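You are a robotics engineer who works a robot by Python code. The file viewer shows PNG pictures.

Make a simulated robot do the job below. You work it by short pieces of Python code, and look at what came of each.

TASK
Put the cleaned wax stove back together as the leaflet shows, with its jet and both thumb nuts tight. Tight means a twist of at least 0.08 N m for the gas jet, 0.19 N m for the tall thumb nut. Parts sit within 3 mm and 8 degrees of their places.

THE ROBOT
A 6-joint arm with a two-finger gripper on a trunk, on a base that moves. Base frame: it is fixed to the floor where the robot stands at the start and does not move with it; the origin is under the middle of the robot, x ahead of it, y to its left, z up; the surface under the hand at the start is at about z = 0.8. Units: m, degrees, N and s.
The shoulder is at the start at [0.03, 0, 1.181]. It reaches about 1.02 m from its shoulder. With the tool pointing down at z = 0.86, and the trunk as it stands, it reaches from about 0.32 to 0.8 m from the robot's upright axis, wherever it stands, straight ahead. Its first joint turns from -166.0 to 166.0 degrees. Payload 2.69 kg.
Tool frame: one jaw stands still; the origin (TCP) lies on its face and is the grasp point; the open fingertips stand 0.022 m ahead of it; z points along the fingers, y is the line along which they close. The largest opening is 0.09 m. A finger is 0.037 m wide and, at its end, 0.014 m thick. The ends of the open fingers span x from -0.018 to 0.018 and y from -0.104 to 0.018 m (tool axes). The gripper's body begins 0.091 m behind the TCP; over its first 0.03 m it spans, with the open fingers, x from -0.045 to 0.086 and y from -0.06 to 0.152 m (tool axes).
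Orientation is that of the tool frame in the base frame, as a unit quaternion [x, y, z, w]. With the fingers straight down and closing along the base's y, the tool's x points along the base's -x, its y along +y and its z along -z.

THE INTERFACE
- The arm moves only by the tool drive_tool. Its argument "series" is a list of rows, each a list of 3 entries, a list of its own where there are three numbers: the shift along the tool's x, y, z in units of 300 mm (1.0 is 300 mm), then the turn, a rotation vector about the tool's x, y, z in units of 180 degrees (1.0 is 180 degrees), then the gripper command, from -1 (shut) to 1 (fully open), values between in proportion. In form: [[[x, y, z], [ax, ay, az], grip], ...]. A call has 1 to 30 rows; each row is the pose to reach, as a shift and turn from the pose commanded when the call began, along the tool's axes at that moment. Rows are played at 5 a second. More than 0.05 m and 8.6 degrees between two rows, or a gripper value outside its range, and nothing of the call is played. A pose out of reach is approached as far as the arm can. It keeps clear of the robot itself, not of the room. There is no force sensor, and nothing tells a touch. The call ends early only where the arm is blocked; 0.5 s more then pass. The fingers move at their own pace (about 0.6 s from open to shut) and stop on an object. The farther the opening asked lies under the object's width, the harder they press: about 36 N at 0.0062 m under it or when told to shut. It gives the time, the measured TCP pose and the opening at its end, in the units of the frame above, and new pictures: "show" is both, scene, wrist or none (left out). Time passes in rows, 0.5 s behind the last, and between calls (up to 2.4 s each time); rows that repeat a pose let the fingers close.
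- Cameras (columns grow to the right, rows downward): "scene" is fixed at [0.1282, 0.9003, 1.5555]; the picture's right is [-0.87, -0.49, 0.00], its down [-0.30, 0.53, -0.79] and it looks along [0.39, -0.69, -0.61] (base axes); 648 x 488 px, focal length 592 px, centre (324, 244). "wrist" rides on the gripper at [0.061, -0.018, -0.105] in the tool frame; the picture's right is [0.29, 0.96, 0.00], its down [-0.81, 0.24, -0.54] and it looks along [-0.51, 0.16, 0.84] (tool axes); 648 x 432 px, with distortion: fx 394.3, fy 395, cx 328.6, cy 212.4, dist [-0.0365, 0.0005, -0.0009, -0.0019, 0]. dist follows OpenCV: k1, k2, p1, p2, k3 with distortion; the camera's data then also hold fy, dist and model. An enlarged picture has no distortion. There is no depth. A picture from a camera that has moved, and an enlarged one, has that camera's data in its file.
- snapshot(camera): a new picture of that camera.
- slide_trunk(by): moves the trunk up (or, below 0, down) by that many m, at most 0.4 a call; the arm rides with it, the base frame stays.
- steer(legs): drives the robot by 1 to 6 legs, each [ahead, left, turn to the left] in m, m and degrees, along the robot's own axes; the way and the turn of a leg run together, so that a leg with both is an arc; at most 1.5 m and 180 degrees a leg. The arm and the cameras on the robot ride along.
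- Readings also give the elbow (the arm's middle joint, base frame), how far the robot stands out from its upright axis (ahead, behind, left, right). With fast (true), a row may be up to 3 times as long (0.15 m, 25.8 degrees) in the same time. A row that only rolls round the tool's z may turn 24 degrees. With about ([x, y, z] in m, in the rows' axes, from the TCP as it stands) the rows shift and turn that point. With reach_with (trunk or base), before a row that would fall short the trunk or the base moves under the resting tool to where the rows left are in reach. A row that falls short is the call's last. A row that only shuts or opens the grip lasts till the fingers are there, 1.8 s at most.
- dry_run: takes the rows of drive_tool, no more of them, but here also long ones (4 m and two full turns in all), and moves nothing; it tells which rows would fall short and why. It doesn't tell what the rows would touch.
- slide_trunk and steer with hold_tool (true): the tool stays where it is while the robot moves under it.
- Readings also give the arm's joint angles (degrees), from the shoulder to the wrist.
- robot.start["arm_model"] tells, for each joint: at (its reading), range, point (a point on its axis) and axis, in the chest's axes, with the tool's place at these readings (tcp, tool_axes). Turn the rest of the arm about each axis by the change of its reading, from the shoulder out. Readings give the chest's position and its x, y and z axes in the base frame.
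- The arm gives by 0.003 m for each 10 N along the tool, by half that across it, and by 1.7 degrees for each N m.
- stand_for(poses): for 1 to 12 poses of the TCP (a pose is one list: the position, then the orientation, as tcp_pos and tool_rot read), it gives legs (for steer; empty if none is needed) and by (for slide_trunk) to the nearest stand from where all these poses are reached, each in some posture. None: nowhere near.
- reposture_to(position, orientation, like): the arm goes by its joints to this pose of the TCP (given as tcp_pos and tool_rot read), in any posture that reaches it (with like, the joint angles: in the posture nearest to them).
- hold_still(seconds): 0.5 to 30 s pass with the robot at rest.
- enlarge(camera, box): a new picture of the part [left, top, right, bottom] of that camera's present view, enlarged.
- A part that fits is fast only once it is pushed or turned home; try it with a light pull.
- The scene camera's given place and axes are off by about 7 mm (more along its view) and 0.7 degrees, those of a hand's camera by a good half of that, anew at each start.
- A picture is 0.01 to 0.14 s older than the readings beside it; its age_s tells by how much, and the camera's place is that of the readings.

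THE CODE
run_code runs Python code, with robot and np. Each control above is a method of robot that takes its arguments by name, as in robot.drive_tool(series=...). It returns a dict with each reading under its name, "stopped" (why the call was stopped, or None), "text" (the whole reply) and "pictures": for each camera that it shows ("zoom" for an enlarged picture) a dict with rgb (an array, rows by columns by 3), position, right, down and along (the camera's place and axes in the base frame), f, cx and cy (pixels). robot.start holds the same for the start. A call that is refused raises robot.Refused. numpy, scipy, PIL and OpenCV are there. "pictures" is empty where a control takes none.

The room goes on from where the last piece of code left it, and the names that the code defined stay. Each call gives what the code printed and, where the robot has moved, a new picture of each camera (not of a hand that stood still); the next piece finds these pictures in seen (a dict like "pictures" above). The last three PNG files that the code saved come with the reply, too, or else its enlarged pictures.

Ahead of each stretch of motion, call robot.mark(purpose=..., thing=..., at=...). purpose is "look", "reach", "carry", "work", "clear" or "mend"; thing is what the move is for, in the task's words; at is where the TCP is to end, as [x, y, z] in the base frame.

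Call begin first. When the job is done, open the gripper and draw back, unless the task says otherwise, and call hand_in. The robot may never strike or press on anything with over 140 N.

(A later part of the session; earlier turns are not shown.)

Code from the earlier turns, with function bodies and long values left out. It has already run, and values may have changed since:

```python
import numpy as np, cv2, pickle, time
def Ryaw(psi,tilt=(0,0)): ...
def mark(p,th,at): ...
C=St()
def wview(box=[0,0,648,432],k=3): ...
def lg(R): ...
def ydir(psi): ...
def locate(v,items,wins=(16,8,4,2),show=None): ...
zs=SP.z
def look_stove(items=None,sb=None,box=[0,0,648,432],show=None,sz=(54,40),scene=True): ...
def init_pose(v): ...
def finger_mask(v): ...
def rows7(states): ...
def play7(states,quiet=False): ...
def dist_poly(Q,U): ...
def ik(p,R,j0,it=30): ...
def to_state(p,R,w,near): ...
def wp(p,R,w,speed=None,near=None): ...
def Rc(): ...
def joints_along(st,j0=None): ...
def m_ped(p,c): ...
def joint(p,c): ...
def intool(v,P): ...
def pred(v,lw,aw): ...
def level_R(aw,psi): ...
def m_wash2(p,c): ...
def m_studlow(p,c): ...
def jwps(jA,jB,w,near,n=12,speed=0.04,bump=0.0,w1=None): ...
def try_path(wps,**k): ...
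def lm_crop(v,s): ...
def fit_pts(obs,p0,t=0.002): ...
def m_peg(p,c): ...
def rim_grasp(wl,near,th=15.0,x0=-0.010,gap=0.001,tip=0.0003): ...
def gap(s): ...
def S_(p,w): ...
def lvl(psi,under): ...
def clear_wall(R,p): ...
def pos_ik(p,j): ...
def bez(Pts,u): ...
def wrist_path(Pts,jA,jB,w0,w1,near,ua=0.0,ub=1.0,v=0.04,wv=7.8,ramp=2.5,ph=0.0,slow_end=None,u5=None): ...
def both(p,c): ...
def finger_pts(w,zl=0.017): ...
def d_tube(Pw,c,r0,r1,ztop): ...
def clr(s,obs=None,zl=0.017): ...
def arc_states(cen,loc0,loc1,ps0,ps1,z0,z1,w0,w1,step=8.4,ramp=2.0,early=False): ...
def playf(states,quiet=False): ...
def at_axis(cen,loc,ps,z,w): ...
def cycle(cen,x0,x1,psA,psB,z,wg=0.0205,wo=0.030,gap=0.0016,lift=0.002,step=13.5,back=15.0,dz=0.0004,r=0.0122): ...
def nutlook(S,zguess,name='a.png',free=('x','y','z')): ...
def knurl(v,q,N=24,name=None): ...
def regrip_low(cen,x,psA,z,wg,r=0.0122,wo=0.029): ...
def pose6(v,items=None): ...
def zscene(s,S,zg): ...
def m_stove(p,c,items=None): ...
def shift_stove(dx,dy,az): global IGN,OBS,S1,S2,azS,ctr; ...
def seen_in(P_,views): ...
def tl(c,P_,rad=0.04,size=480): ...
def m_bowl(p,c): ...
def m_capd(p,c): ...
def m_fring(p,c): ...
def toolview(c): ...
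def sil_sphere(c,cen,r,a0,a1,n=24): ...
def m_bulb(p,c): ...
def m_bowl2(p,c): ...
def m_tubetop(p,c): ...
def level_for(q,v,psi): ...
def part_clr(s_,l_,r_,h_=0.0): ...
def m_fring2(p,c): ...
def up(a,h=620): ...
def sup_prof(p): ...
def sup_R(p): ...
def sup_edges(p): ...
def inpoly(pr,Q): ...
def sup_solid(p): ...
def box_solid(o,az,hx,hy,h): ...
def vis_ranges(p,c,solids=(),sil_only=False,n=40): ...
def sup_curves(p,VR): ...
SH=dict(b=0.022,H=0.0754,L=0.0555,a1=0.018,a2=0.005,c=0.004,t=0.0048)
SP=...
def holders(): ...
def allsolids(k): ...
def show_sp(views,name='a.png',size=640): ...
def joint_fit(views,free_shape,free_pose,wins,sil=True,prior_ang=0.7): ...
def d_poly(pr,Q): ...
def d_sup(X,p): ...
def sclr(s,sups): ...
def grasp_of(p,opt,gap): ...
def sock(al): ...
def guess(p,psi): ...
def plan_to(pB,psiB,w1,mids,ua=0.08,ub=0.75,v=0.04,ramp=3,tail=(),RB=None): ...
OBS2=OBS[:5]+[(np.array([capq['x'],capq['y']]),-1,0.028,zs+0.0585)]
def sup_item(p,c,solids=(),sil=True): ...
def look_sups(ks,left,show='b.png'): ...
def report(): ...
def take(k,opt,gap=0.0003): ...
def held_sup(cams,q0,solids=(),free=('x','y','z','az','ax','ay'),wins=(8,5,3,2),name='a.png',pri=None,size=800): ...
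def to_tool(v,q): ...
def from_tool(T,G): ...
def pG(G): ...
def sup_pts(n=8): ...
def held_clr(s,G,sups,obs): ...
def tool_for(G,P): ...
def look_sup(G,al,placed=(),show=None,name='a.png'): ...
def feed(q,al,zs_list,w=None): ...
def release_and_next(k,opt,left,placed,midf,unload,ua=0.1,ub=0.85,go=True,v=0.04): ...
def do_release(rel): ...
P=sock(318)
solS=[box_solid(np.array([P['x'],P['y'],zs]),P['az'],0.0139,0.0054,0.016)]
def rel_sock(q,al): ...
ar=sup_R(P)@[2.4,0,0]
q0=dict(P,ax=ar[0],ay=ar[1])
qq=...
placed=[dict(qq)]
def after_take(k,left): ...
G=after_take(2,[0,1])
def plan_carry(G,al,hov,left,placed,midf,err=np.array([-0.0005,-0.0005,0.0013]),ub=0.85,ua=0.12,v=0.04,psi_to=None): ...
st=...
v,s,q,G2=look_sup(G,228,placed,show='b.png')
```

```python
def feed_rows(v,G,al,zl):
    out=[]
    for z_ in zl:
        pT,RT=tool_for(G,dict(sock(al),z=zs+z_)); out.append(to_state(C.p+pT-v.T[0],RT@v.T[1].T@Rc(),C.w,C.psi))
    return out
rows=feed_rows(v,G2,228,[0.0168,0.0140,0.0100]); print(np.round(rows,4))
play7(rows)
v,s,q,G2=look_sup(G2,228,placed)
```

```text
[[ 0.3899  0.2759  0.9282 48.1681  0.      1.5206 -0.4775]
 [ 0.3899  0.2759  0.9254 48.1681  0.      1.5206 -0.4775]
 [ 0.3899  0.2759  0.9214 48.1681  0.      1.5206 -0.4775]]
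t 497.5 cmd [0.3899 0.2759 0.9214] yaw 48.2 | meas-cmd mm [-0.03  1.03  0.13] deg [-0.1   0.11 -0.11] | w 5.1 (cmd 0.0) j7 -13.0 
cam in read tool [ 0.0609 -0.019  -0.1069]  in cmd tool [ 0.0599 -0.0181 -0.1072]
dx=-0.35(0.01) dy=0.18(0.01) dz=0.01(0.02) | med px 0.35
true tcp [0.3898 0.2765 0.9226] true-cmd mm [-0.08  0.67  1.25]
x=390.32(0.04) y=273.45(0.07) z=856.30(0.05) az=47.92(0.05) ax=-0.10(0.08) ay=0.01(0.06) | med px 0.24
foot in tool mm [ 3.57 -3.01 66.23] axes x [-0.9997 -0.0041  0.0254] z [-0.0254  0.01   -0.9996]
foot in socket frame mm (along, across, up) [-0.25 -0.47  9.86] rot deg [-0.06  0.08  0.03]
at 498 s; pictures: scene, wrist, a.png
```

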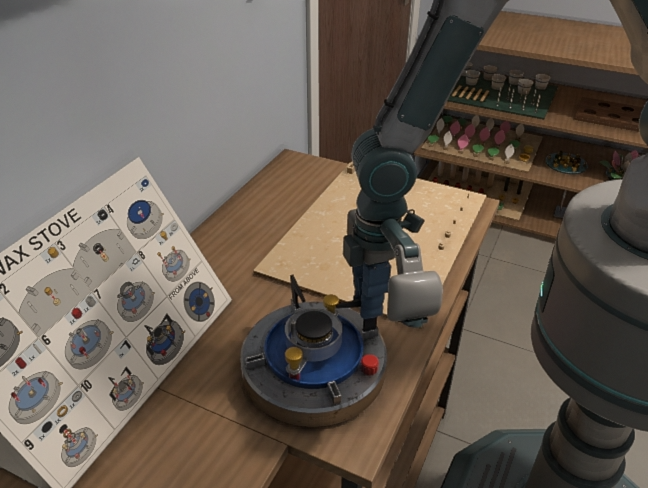

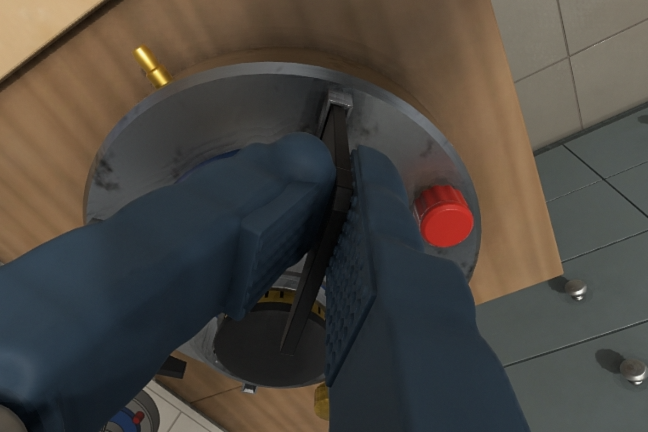

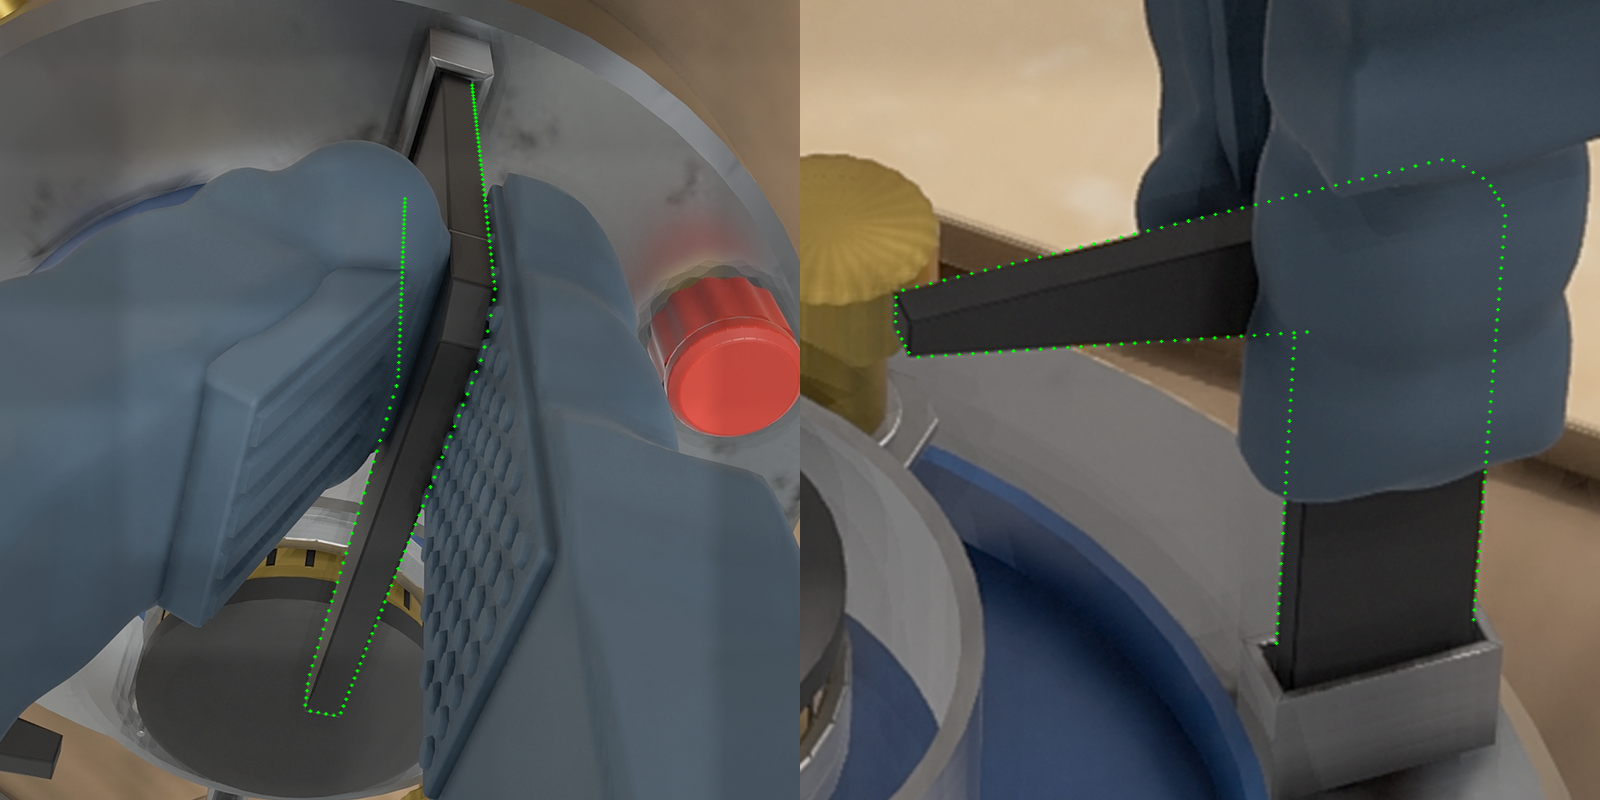

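```python
rows=feed_rows(v,G2,228,[0.006,0.0015,-0.001,-0.0025])
mark('work','pot support',rows[-1][:3])
play7(rows)
v,s,q,G2=look_sup(G2,228,placed)
```

```text
t 498.5 cmd [0.3897 0.2763 0.909 ] yaw 48.1 | meas-cmd mm [0.66 0.55 3.99] deg [-0.26 -0.03 -0.09] | w 5.1 (cmd 0.0) j7 -12.9 
cam in read tool [ 0.0619 -0.0175 -0.1057]  in cmd tool [ 0.0606 -0.0171 -0.1099]
dx=-0.96(0.01) dy=0.24(0.01) dz=-0.18(0.02) | med px 0.31
true tcp [0.3893 0.2768 0.9132] true-cmd mm [-0.42  0.59  4.15]
x=389.90(0.06) y=273.97(0.10) z=847.01(0.06) az=47.87(0.05) ax=-0.03(0.09) ay=0.03(0.07) | med px 0.25
foot in tool mm [ 3.42 -2.76 66.07] axes x [-0.9997 -0.0035  0.026 ] z [-0.0261  0.0062 -0.9996]
foot in socket frame mm (along, across, up) [-0.15  0.19  0.57] rot deg [-0.    0.04 -0.02]
at 499 s; pictures: scene, wrist, a.png
```

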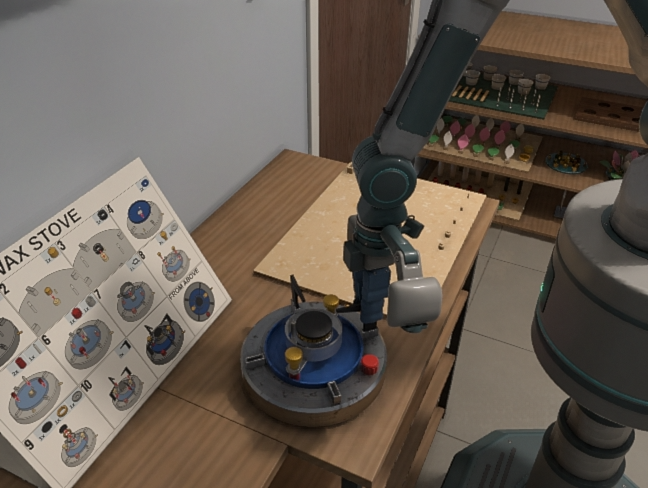

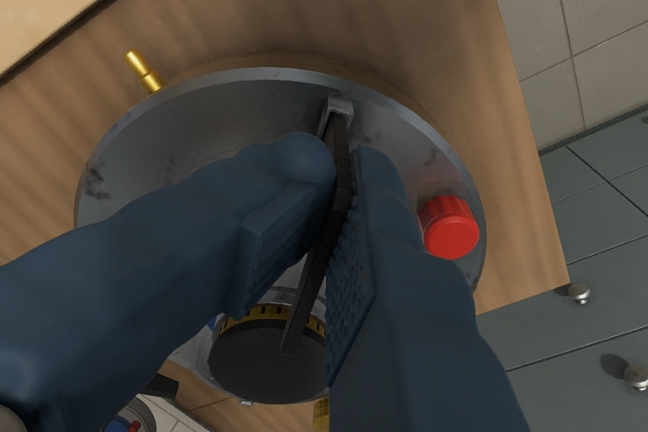

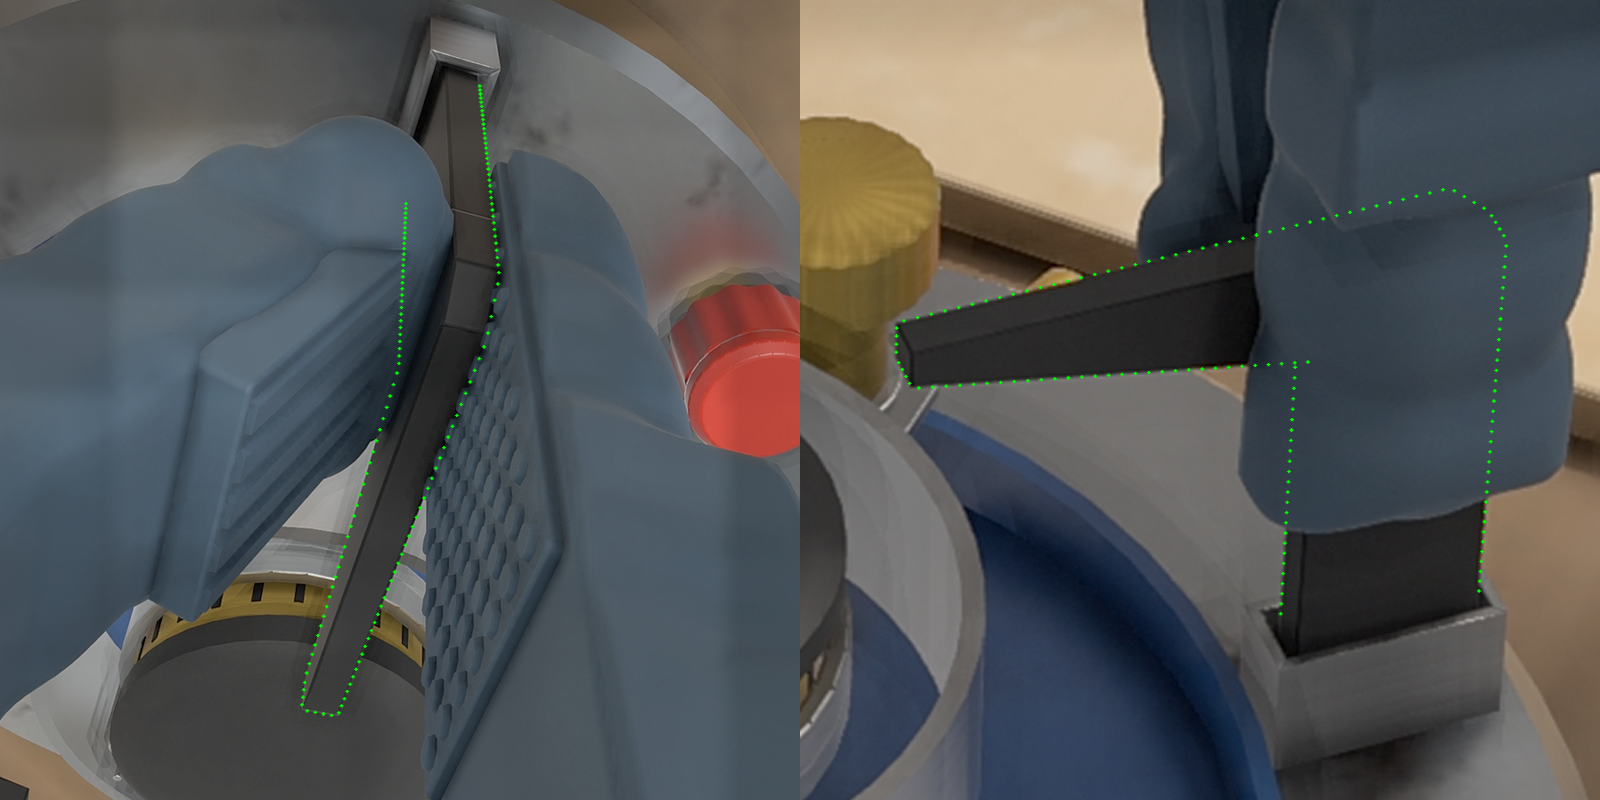

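```python
def gentle_release(unload):
    p0=C.p.copy(); y=ydir(C.psi); p1=p0+[0,0,unload]
    mark('clear','pot support',p1+y*0.004+[0,0,0.042])
    play7([S_(p1,C.w),S_(p1,0.0066),S_(p1+y*0.0006,0.0066),S_(p1+y*0.0014,0.016),S_(p1+y*0.003+[0,0,0.002],0.016),S_(p1+y*0.004+[0,0,0.010],0.016),S_(p1+y*0.004+[0,0,0.026],0.016),S_(p1+y*0.004+[0,0,0.042],0.016)])
def check_placed(al,others=()):
    P=sock(al); v,s=look_stove(sb=np.array([P['x'],P['y'],zs+0.045])+sup_R(P)@[0.012,0,0],sz=(50,50))
    sol=[box_solid(np.array([P['x'],P['y'],zs]),P['az'],0.0139,0.0054,0.016)]+[sup_solid(p) for p in others]
    qq=held_sup([v,s],P,sol,wins=(30,16,8,5,3,2),pri={'x':(P['x'],0.0004),'y':(P['y'],0.0004),'z':(zs,0.0006),'ax':(0,3),'ay':(0,3)})
    rel_sock(qq,al); return qq,v,s
gentle_release(0.0023)
qq,v,s=check_placed(228,placed)
```

```text
t 500.8 cmd [0.3868 0.2789 0.9533] yaw 48.1 | meas-cmd mm [-1.56 -0.42  0.89] deg [-0.26 -0.03 -0.09] | w 15.9 (cmd 16.0) j7 -11.9 
cam in read tool [ 0.0601 -0.0172 -0.1048]  in cmd tool [ 0.0611 -0.0159 -0.106 ]
dx=0.08(0.02) dy=-0.15(0.01) dz=-0.11(0.03) | med px 0.41
true tcp [0.3858 0.2789 0.9542] true-cmd mm [-1.   -0.06  0.9 ]
x=390.20(0.04) y=273.75(0.06) z=846.67(0.05) az=47.83(0.03) ax=-0.03(0.06) ay=0.02(0.05) | med px 0.24
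foot [-0.11 -0.17  0.23] middle [-0.08 -0.18  0.22] tip [-0.07 -0.23  0.2 ] rot [-0.01  0.03 -0.07]
at 501 s; pictures: scene, wrist, a.png
```

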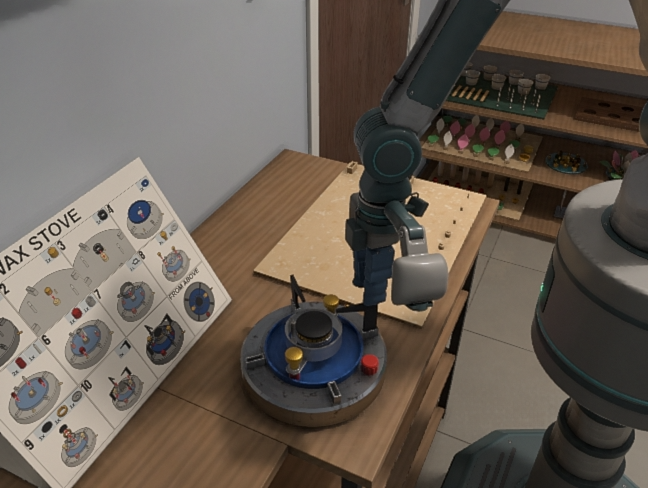

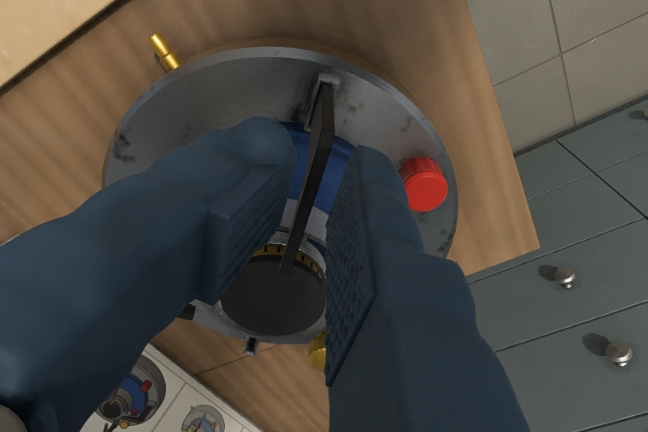

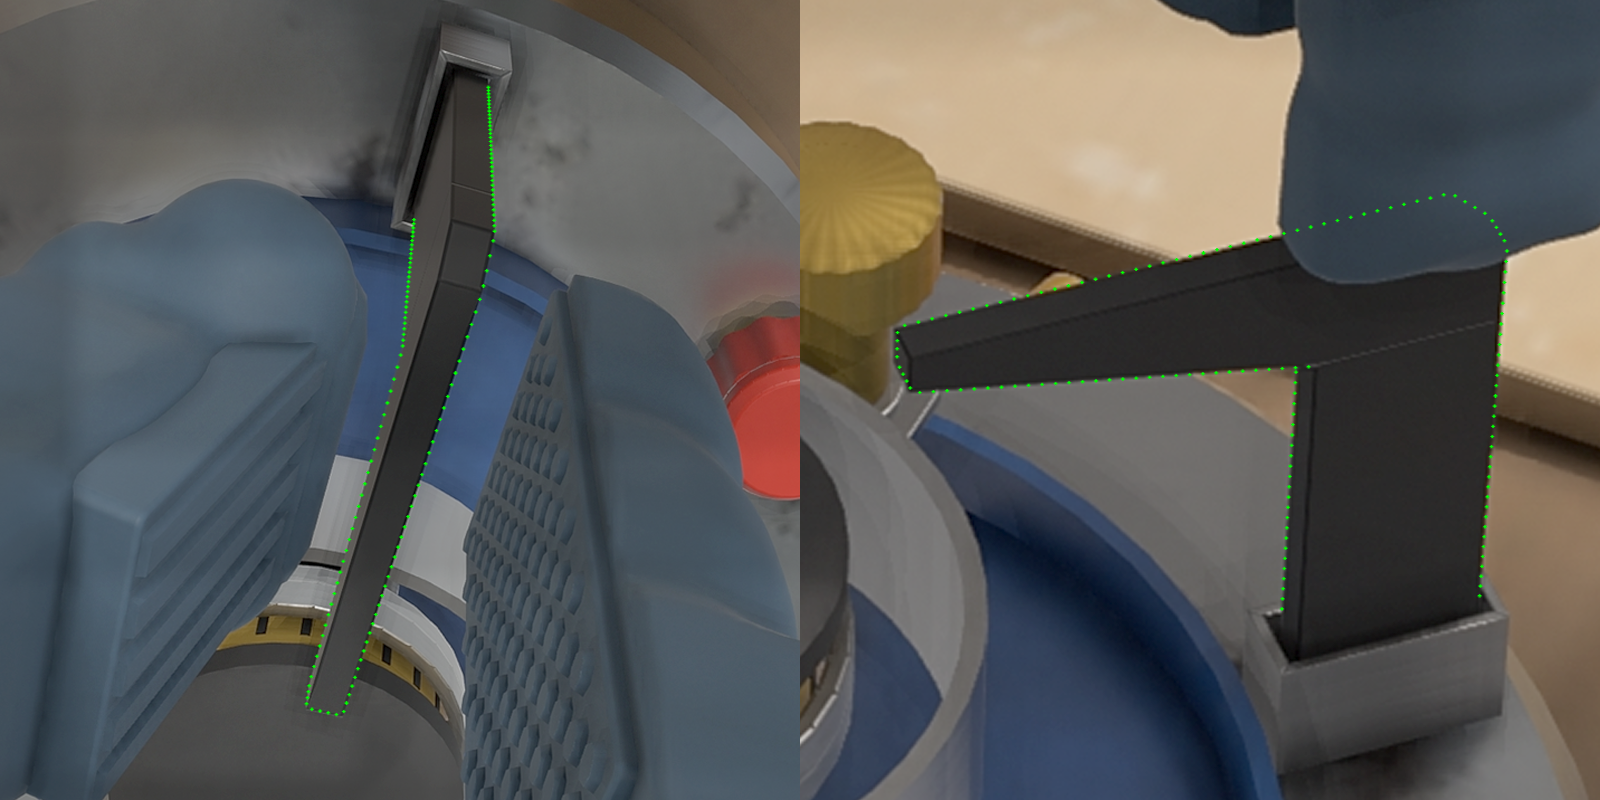

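```python
placed.append(dict(qq))
def plan_next(k,opt,left,placed,midf,ua=0.08,ub=0.85,v=0.04):
    pS=C.p.copy()
    pg,psi=grasp_of(SP[k],opt,0.0045); ph=pg-np.array([-0.0013,-0.0008,0.0018])+[0,0,0.040]; psi=C.psi+(psi-C.psi+180)%360-180
    jA,e=ik(pS,Rc(),np.array(C.m['j'],float)); jB,e=ik(ph,Ryaw(psi),guess(ph,psi)); assert e<1e-3
    st,JJ=wrist_path(np.array([pS]+midf(pS,ph)+[ph]),jA,jB,0.016,0.016,C.psi,ua=ua,ub=ub,v=v,ramp=2.5)
    for s_ in st: print(s_.round(4),'fingers',[float(x) for x in sclr(s_,left+placed)],np.round(clr(s_,OBS2),0))
    print(jA.round(0),jB.round(0),len(st),robot.dry_run(series=rows7(st[:30]))['text'][:200]); return st
st=plan_next(1,'A',SP[:2],placed,lambda a,b:[a+[0.0,-0.01,0.025],a+[0.06,-0.18,0.02],b+[-0.015,0.09,0.05],b+[0,0,0.035]])
ok=all(min(sclr(s_,SP[:2]+placed))>6 for s_ in st); print(ok)
if ok:
    mark('reach','pot support',grasp_of(SP[1],'A',0.0003)[0])
    play7(st)
    v=look_sups([1,0],[0,1])
```

```text
[ 0.3887  0.271   0.9595 47.1925  0.016   1.8277 -0.8021] fingers [15.2, 28.6] [54. 47.]
[ 0.3966  0.2472  0.9651 48.2466  0.016   1.5957 -0.6494] fingers [24.2, 48.4] [57. 56.]
[ 0.4093  0.2119  0.9683 51.2243  0.016   1.093  -0.0492] fingers [48.3, 77.9] [68. 74.]
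[ 0.4224  0.1766  0.9696 53.8812  0.016   0.7268  0.5669] fingers [81.2, 109.8] [ 89. 101.]
[ 0.4358  0.1413  0.9699 56.4199  0.016   0.5174  1.1091] fingers [115.9, 143.7] [117. 131.]
[ 0.4492  0.1061  0.9696 58.9761  0.016   0.4418  1.5282] fingers [151.1, 172.9] [148. 164.]
[ 0.4627  0.0708  0.9688 61.6584  0.016   0.4604  1.795 ] fingers [187.2, 201.3] [181. 197.]
[ 0.4762  0.0356  0.9675 64.5559  0.016   0.5279  1.8975] fingers [213.9, 194.0] [215. 231.]
[ 0.4896  0.0004  0.9659 67.7394  0.016   0.6004  1.8384] fingers [177.0, 160.8] [251. 266.]
[ 0.503  -0.0348  0.9638 71.2628  0.016   0.6406  1.6321] fingers [140.7, 128.9] [286. 300.]
[ 0.5161 -0.0701  0.9612 75.1656  0.016   0.6207  1.3028] fingers [105.6, 99.3] [323. 335.]
[ 0.529  -0.1054  0.9578 79.4753  0.016   0.524   0.8822] fingers [73.5, 72.0] [359. 370.]
[ 0.5415 -0.1407  0.9535 84.2072  0.016   0.3467  0.4128] fingers [48.6, 49.9] [397. 405.]
[ 0.5534 -0.176   0.9474 89.3464  0.016   0.1048 -0.0386] fingers [41.0, 42.3] [434. 439.]
[ 0.5641 -0.2106  0.9373 94.6172  0.016  -0.1292 -0.3143] fingers [28.3, 33.8] [471. 473.]
[ 0.569  -0.2296  0.9238 93.0933  0.016  -0.1596 -0.3731] fingers [14.2, 23.6] [489. 492.]
[ 0.5695 -0.2321  0.9153 92.8895  0.016  -0.0001 -0.0002] fingers [6.3, 16.9] [491. 495.]
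[-37.  31.   0. 122.   3.  26. -13.] [  23.   48.    0.   94.    0.   38. -116.] 17 every row is in reach
True
t 505.2 cmd [ 0.5695 -0.2321  0.9153] yaw 92.9 | meas-cmd mm [ 0.02 -0.23  1.35] deg [ 0.07  0.25 -0.05] | w 15.9 (cmd 16.0) j7 -116.1 
cam in read tool [ 0.0596 -0.0169 -0.1054]  in cmd tool [ 0.06   -0.0173 -0.1065]
dx=-1.01(0.01) dy=-0.90(0.02) dz=0.27(0.06) | med px 0.25
true tcp [ 0.568  -0.2326  0.9171] true-cmd mm [-1.45 -0.51  1.83]
at 505 s; pictures: scene, wrist, b.png
```

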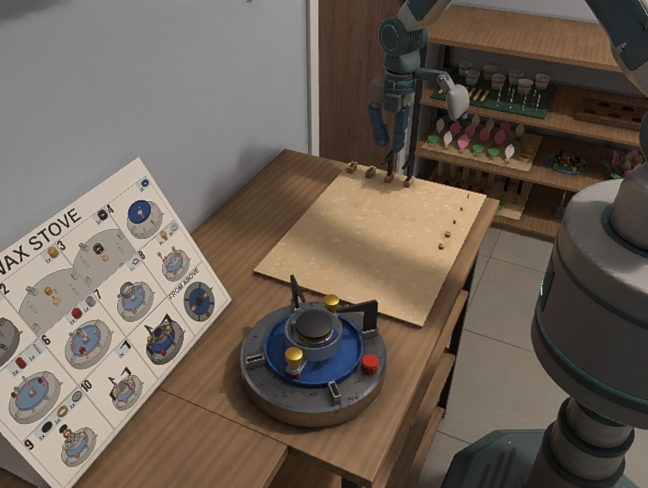

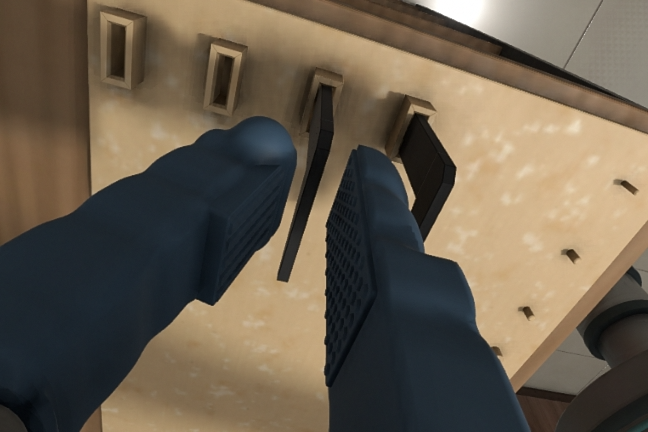

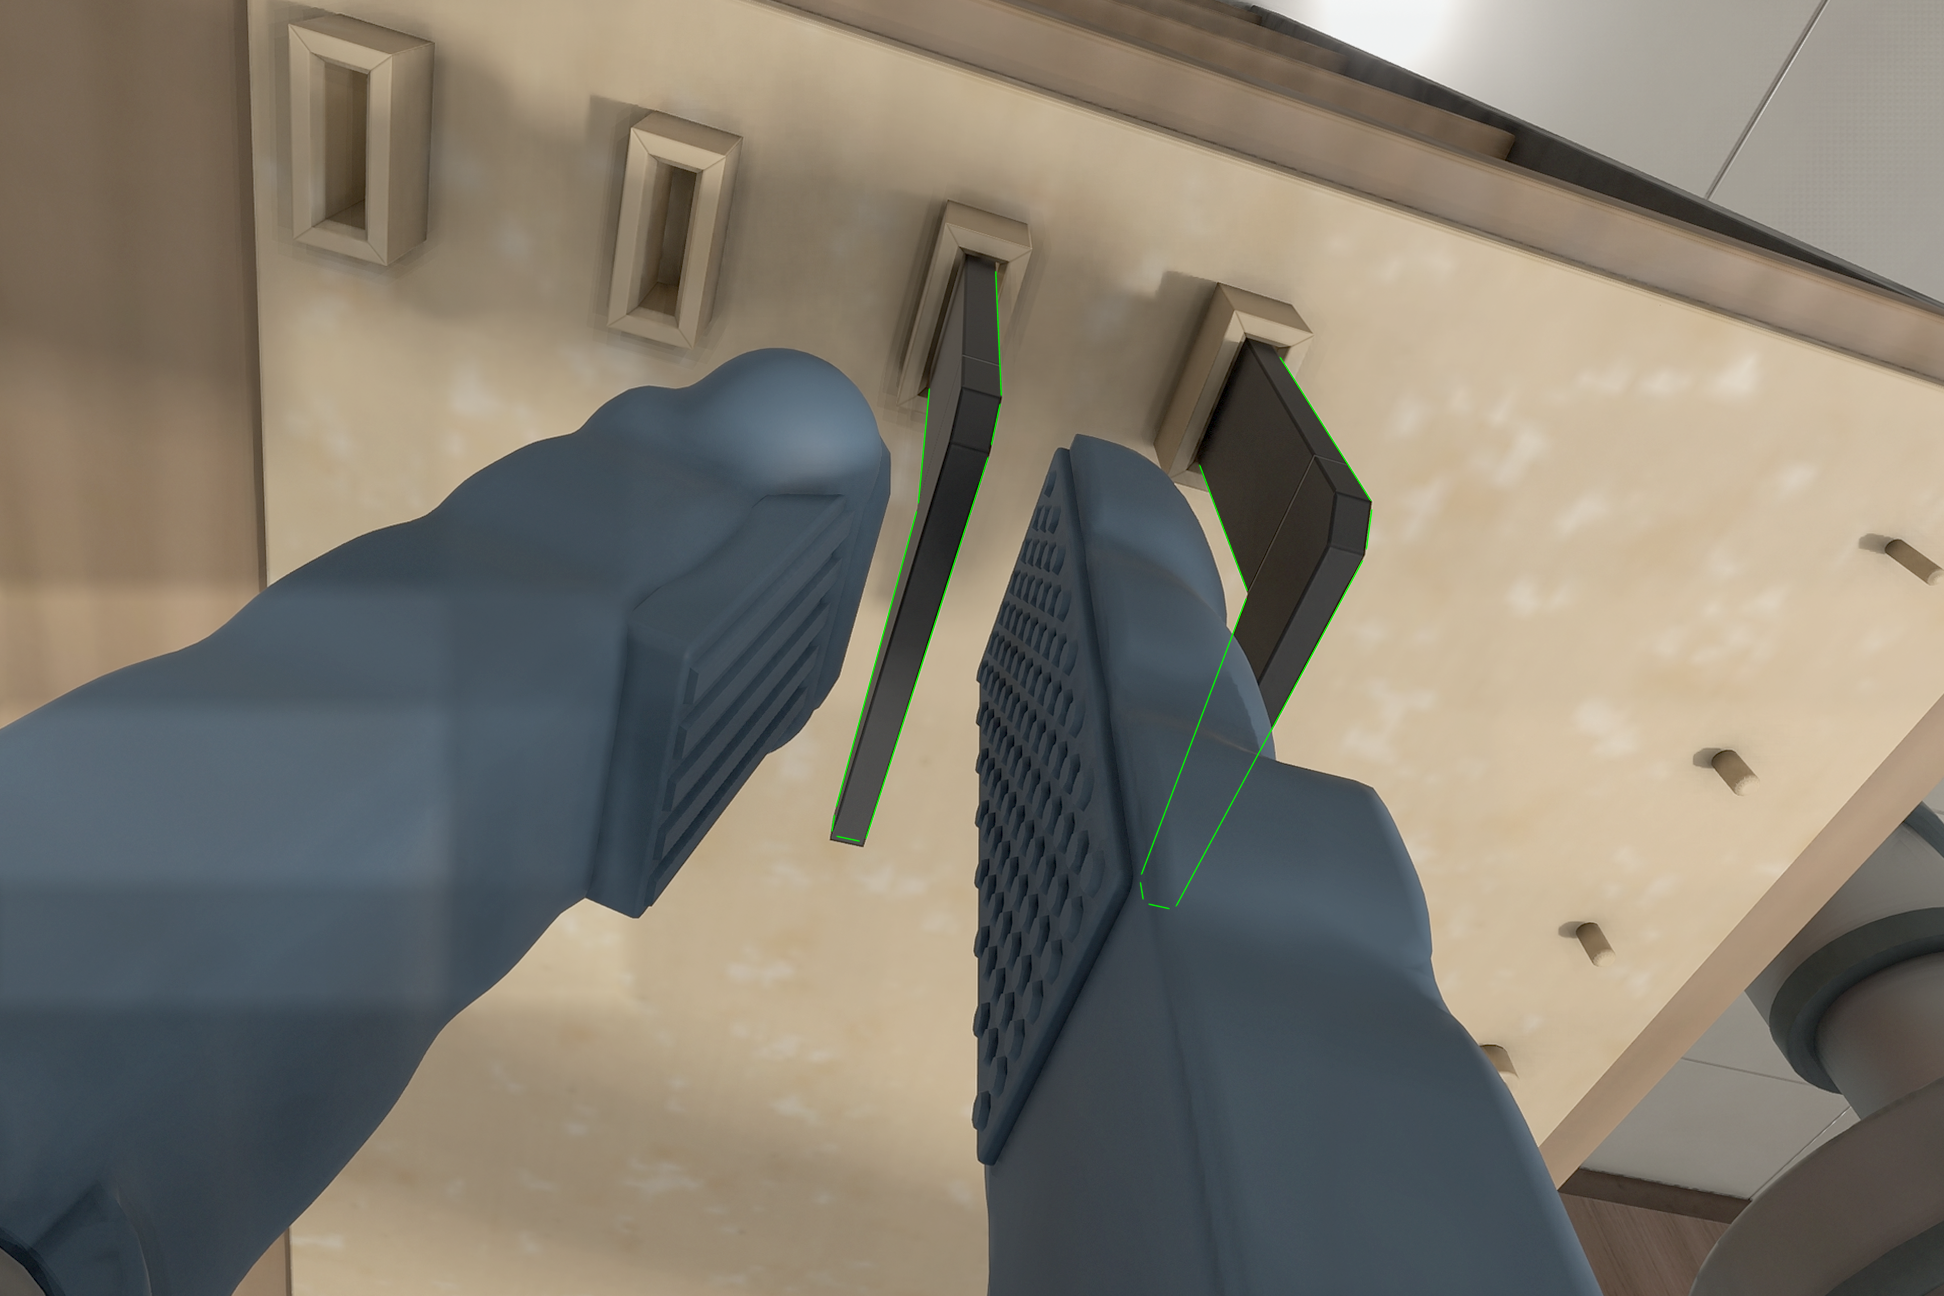

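```python
take(1,'A')
G=after_take(1,[0])
def plan_carry(G,al,hov,left,placed,midf,err=np.array([-0.0005,0.0,0.0013]),ub=0.85,ua=0.12,v=0.04,psi_to=None):
    pB,RB=tool_for(G,sock(al)); pB=pB+[0,0,0.0157+hov]-err
    psiB=np.degrees(np.arctan2(-RB[1,0],-RB[0,0])); psiB=C.psi+(psiB-C.psi+180)%360-180
    lift=[C.p+[0,0,0.003],C.p+[0,0,0.009],C.p+[0,0,0.017],C.p+[0,0,0.027]]; pS=lift[-1]
    jA,e=ik(pS,Rc(),np.array(C.m['j'],float)); jB,e=ik(pB,RB,guess(pB,psiB)); assert e<1e-3
    st,JJ=wrist_path(np.array([pS]+midf(pS,pB)+[pB]),jA,jB,C.w,C.w,C.psi,ua=ua,ub=ub,v=v,ramp=3,ph=0.0)
    st=np.vstack([[S_(p,C.w) for p in lift],st])
    for s_ in st: print(s_.round(4),'held',[float(x) for x in held_clr(s_,G,left+placed,OBS2)],'fingers',[float(x) for x in sclr(s_,left+placed)],np.round(clr(s_,OBS2),0))
    print(jA.round(0),jB.round(0),len(st),robot.dry_run(series=rows7(st[:30]))['text'][:200]); return st
st=plan_carry(G,138,0.005,SP[:1],placed,lambda a,b:[a+[0,0,0.09],a+[-0.01,0.16,0.12],b+[0.01,-0.20,0.12],b+[-0.005,0.0,0.12],b+[0,0,0.06]],ub=0.8,ua=0.1)
```

```text
t 507.0 cmd [ 0.5738 -0.2321  0.8752] yaw 92.9 | meas-cmd mm [-0.72  0.65 -0.33] deg [ 0.24  0.09 -0.05] | w 5.0 (cmd 0.0) j7 -116.1 
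cam in read tool [ 0.0604 -0.019  -0.1071]  in cmd tool [ 0.0602 -0.0184 -0.1065]
dx=-1.21(0.08) dy=-1.18(0.06) dz=0.51(0.10) | med px 0.01
true tcp [ 0.5723 -0.2327  0.8767] true-cmd mm [-1.51 -0.58  1.45]
x=575.07(0.12) y=-234.30(0.24) z=812.95(0.19) az=92.77(0.05) ax=0.32(0.17) ay=-0.15(0.07) | med px 0.02
foot in tool mm [ 1.84 -2.88 63.72] axes x [-1.     -0.0031 -0.0034] z [ 0.0034  0.0061 -1.    ]
[ 0.5738 -0.2321  0.8782 92.8869  0.      0.      0.    ] held [44.0, 459.1, 814.5] fingers [22.5, 44.1] [491. 493.]
[ 0.5738 -0.2321  0.8842 92.8869  0.      0.      0.    ] held [44.0, 459.1, 820.5] fingers [24.1, 44.0] [491. 493.]
[ 0.5738 -0.2321  0.8922 92.8869  0.      0.      0.    ] held [44.2, 459.1, 828.5] fingers [24.4, 44.0] [492. 493.]
[ 0.5738 -0.2321  0.9022 92.8869  0.      0.      0.    ] held [44.3, 459.1, 838.5] fingers [26.4, 44.5] [492. 493.]
[ 0.5738 -0.2315  0.911  92.9467  0.     -0.1903 -0.4462] held [44.5, 458.6, 847.3] fingers [29.0, 46.5] [491. 492.]
[ 0.5728 -0.2242  0.9309 93.5644  0.     -0.5378 -1.2961] held [44.7, 452.2, 867.1] fingers [38.3, 54.6] [485. 485.]
[ 0.5682 -0.2009  0.9548 92.7918  0.     -0.7138 -1.9025] held [42.5, 431.3, 891.0] fingers [54.5, 68.1] [463. 463.]
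[ 0.5604 -0.1699  0.9721 85.4421  0.     -0.6396 -2.0175] held [40.1, 404.6, 908.4] fingers [66.6, 77.7] [431. 434.]
[ 0.5513 -0.1379  0.9843 78.0927  0.     -0.4807 -1.8793] held [49.2, 377.6, 920.6] fingers [79.6, 86.2] [399. 405.]
[ 0.5411 -0.1049  0.994  70.7453  0.     -0.3129 -1.6502] held [75.3, 350.6, 930.2] fingers [101.6, 104.1] [366. 374.]
[ 0.5301 -0.071   1.0019 63.3977  0.     -0.1648 -1.4062] held [106.7, 323.6, 938.0] fingers [129.7, 128.3] [333. 343.]
[ 0.5185 -0.0363  1.0085 56.0482  0.     -0.045  -1.1962] held [141.5, 296.8, 944.6] fingers [161.8, 157.2] [300. 312.]
[ 0.5065 -0.001   1.0141 48.7452  0.      0.0502 -1.056 ] held [177.8, 270.6, 950.2] fingers [196.5, 188.5] [268. 281.]
[ 0.4943  0.0344  1.0187 41.536   0.      0.1354 -1.0074] held [214.9, 238.2, 954.7] fingers [232.7, 222.2] [236. 251.]
[ 0.4821  0.0699  1.0224 34.3598  0.      0.2328 -1.0582] held [206.4, 204.1, 958.4] fingers [205.8, 216.9] [206. 221.]
[ 0.47    0.1055  1.0252 27.1343  0.      0.3668 -1.2052] held [177.7, 170.7, 961.2] fingers [179.6, 191.1] [178. 193.]
[ 0.458   0.141   1.0272 19.8005  0.      0.5597 -1.4344] held [149.0, 138.8, 963.1] fingers [155.3, 167.7] [153. 167.]
[ 0.4466  0.1754  1.0283 12.4578  0.      0.8197 -1.7159] held [114.0, 110.0, 964.1] fingers [126.0, 140.6] [132. 145.]
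[ 0.4361  0.2083  1.0284  5.1192  0.      1.1434 -2.0173] held [82.0, 86.1, 964.1] fingers [102.9, 114.8] [116. 128.]
[ 0.4264  0.2395  1.0275 -2.2165  0.      1.5165 -2.3099] held [56.3, 69.8, 963.1] fingers [88.0, 95.2] [107. 115.]
[ 0.4177  0.2687  1.0255 -9.5508  0.      1.9178 -2.5713] held [40.7, 62.6, 961.2] fingers [80.8, 85.5] [103. 108.]
[  0.4099   0.2962   1.0224 -16.8858   0.       2.3213  -2.7838] held [36.1, 61.3, 958.1] fingers [78.1, 82.2] [ 99. 105.]
[  0.4031   0.3217   1.018  -24.2232   0.       2.697   -2.9314] held [33.5, 52.3, 953.7] fingers [74.3, 78.5] [92. 98.]
[  0.3973   0.3456   1.0118 -31.5645   0.       3.006   -2.9933] held [39.9, 46.4, 947.6] fingers [71.7, 74.2] [86. 91.]
[  0.3925   0.3678   1.0029 -38.9099   0.       3.1854  -2.9287] held [54.2, 43.5, 938.9] fingers [73.3, 73.3] [78. 83.]
[  0.3883   0.3912   0.986  -43.1627   0.       2.974   -2.5054] held [74.1, 38.4, 922.1] fingers [78.3, 75.2] [68. 71.]
[  0.387    0.4054   0.9571 -42.031    0.       1.8105  -1.3629] held [62.2, 38.4, 893.3] fingers [81.0, 73.2] [46. 51.]
[  0.3871   0.4071   0.9371 -41.9234   0.       0.7846  -0.4433] held [52.9, 39.4, 873.3] fingers [81.2, 70.5] [32. 36.]
[  0.3871   0.4071   0.9296 -41.9233   0.       0.3876  -0.0897] held [50.4, 32.3, 865.8] fingers [81.2, 70.0] [29. 32.]
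[  23.   50.    0.   93.    0.   38. -116.] [-48.  42.   0. 104.   1.  33.  90.] 29 every row is in reach
at 507 s; pictures: scene, wrist, a.png
```

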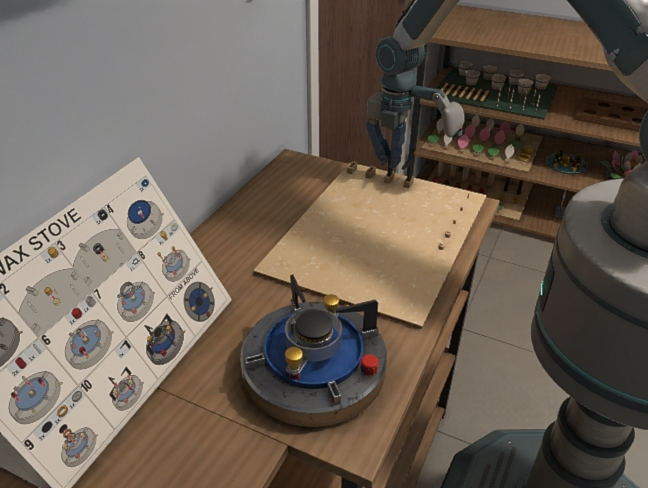

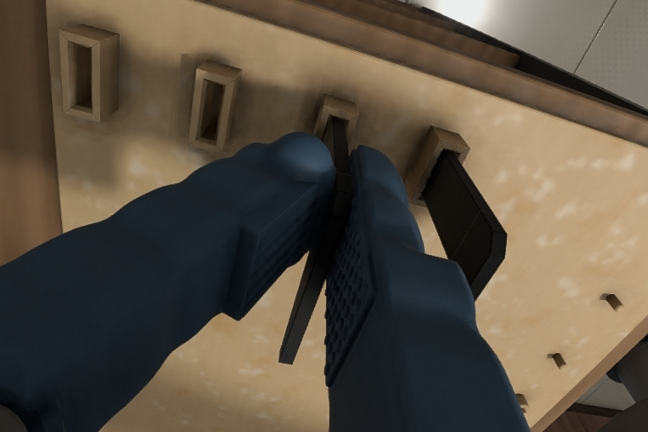

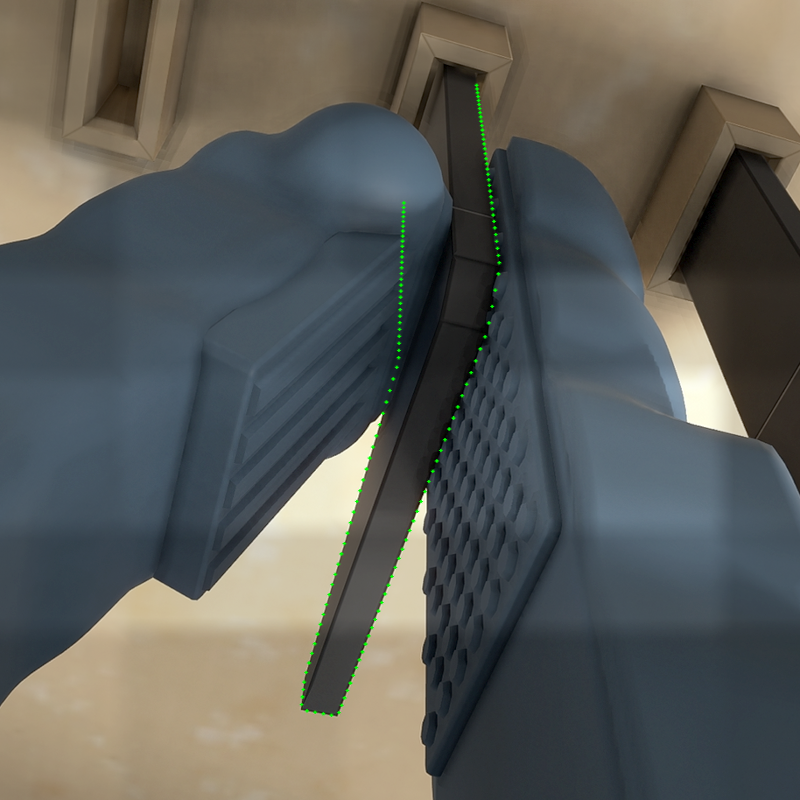

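```python
mark('carry','pot support',st[-1][:3]-[0,0,0.0207])
play7(st)
v,s,q,G2=look_sup(G,138,placed,show='b.png')
```

```text
t 513.9 cmd [0.3871 0.4071 0.9296] yaw -41.9 | meas-cmd mm [-1.23 -0.95  1.54] deg [-0.03  0.07 -0.02] | w 5.0 (cmd 0.0) j7 90.2 
cam in read tool [ 0.0617 -0.0182 -0.1057]  in cmd tool [ 0.0619 -0.0196 -0.1074]
dx=-0.07(0.01) dy=0.77(0.01) dz=0.33(0.02) | med px 0.25
true tcp [0.386  0.4073 0.9317] true-cmd mm [-1.17  0.17  2.12]
x=382.89(0.04) y=406.57(0.04) z=867.82(0.07) az=-42.30(0.04) ax=-0.15(0.08) ay=0.14(0.08) | med px 0.23
foot in tool mm [ 1.62 -2.82 63.86] axes x [-1.     -0.0046 -0.0026] z [ 0.0026  0.0068 -1.    ]
foot in socket frame mm (along, across, up) [-0.34 -0.44 21.38] rot deg [-0.2   0.01 -0.19]
at 514 s; pictures: scene, wrist, b.png, a.png
```

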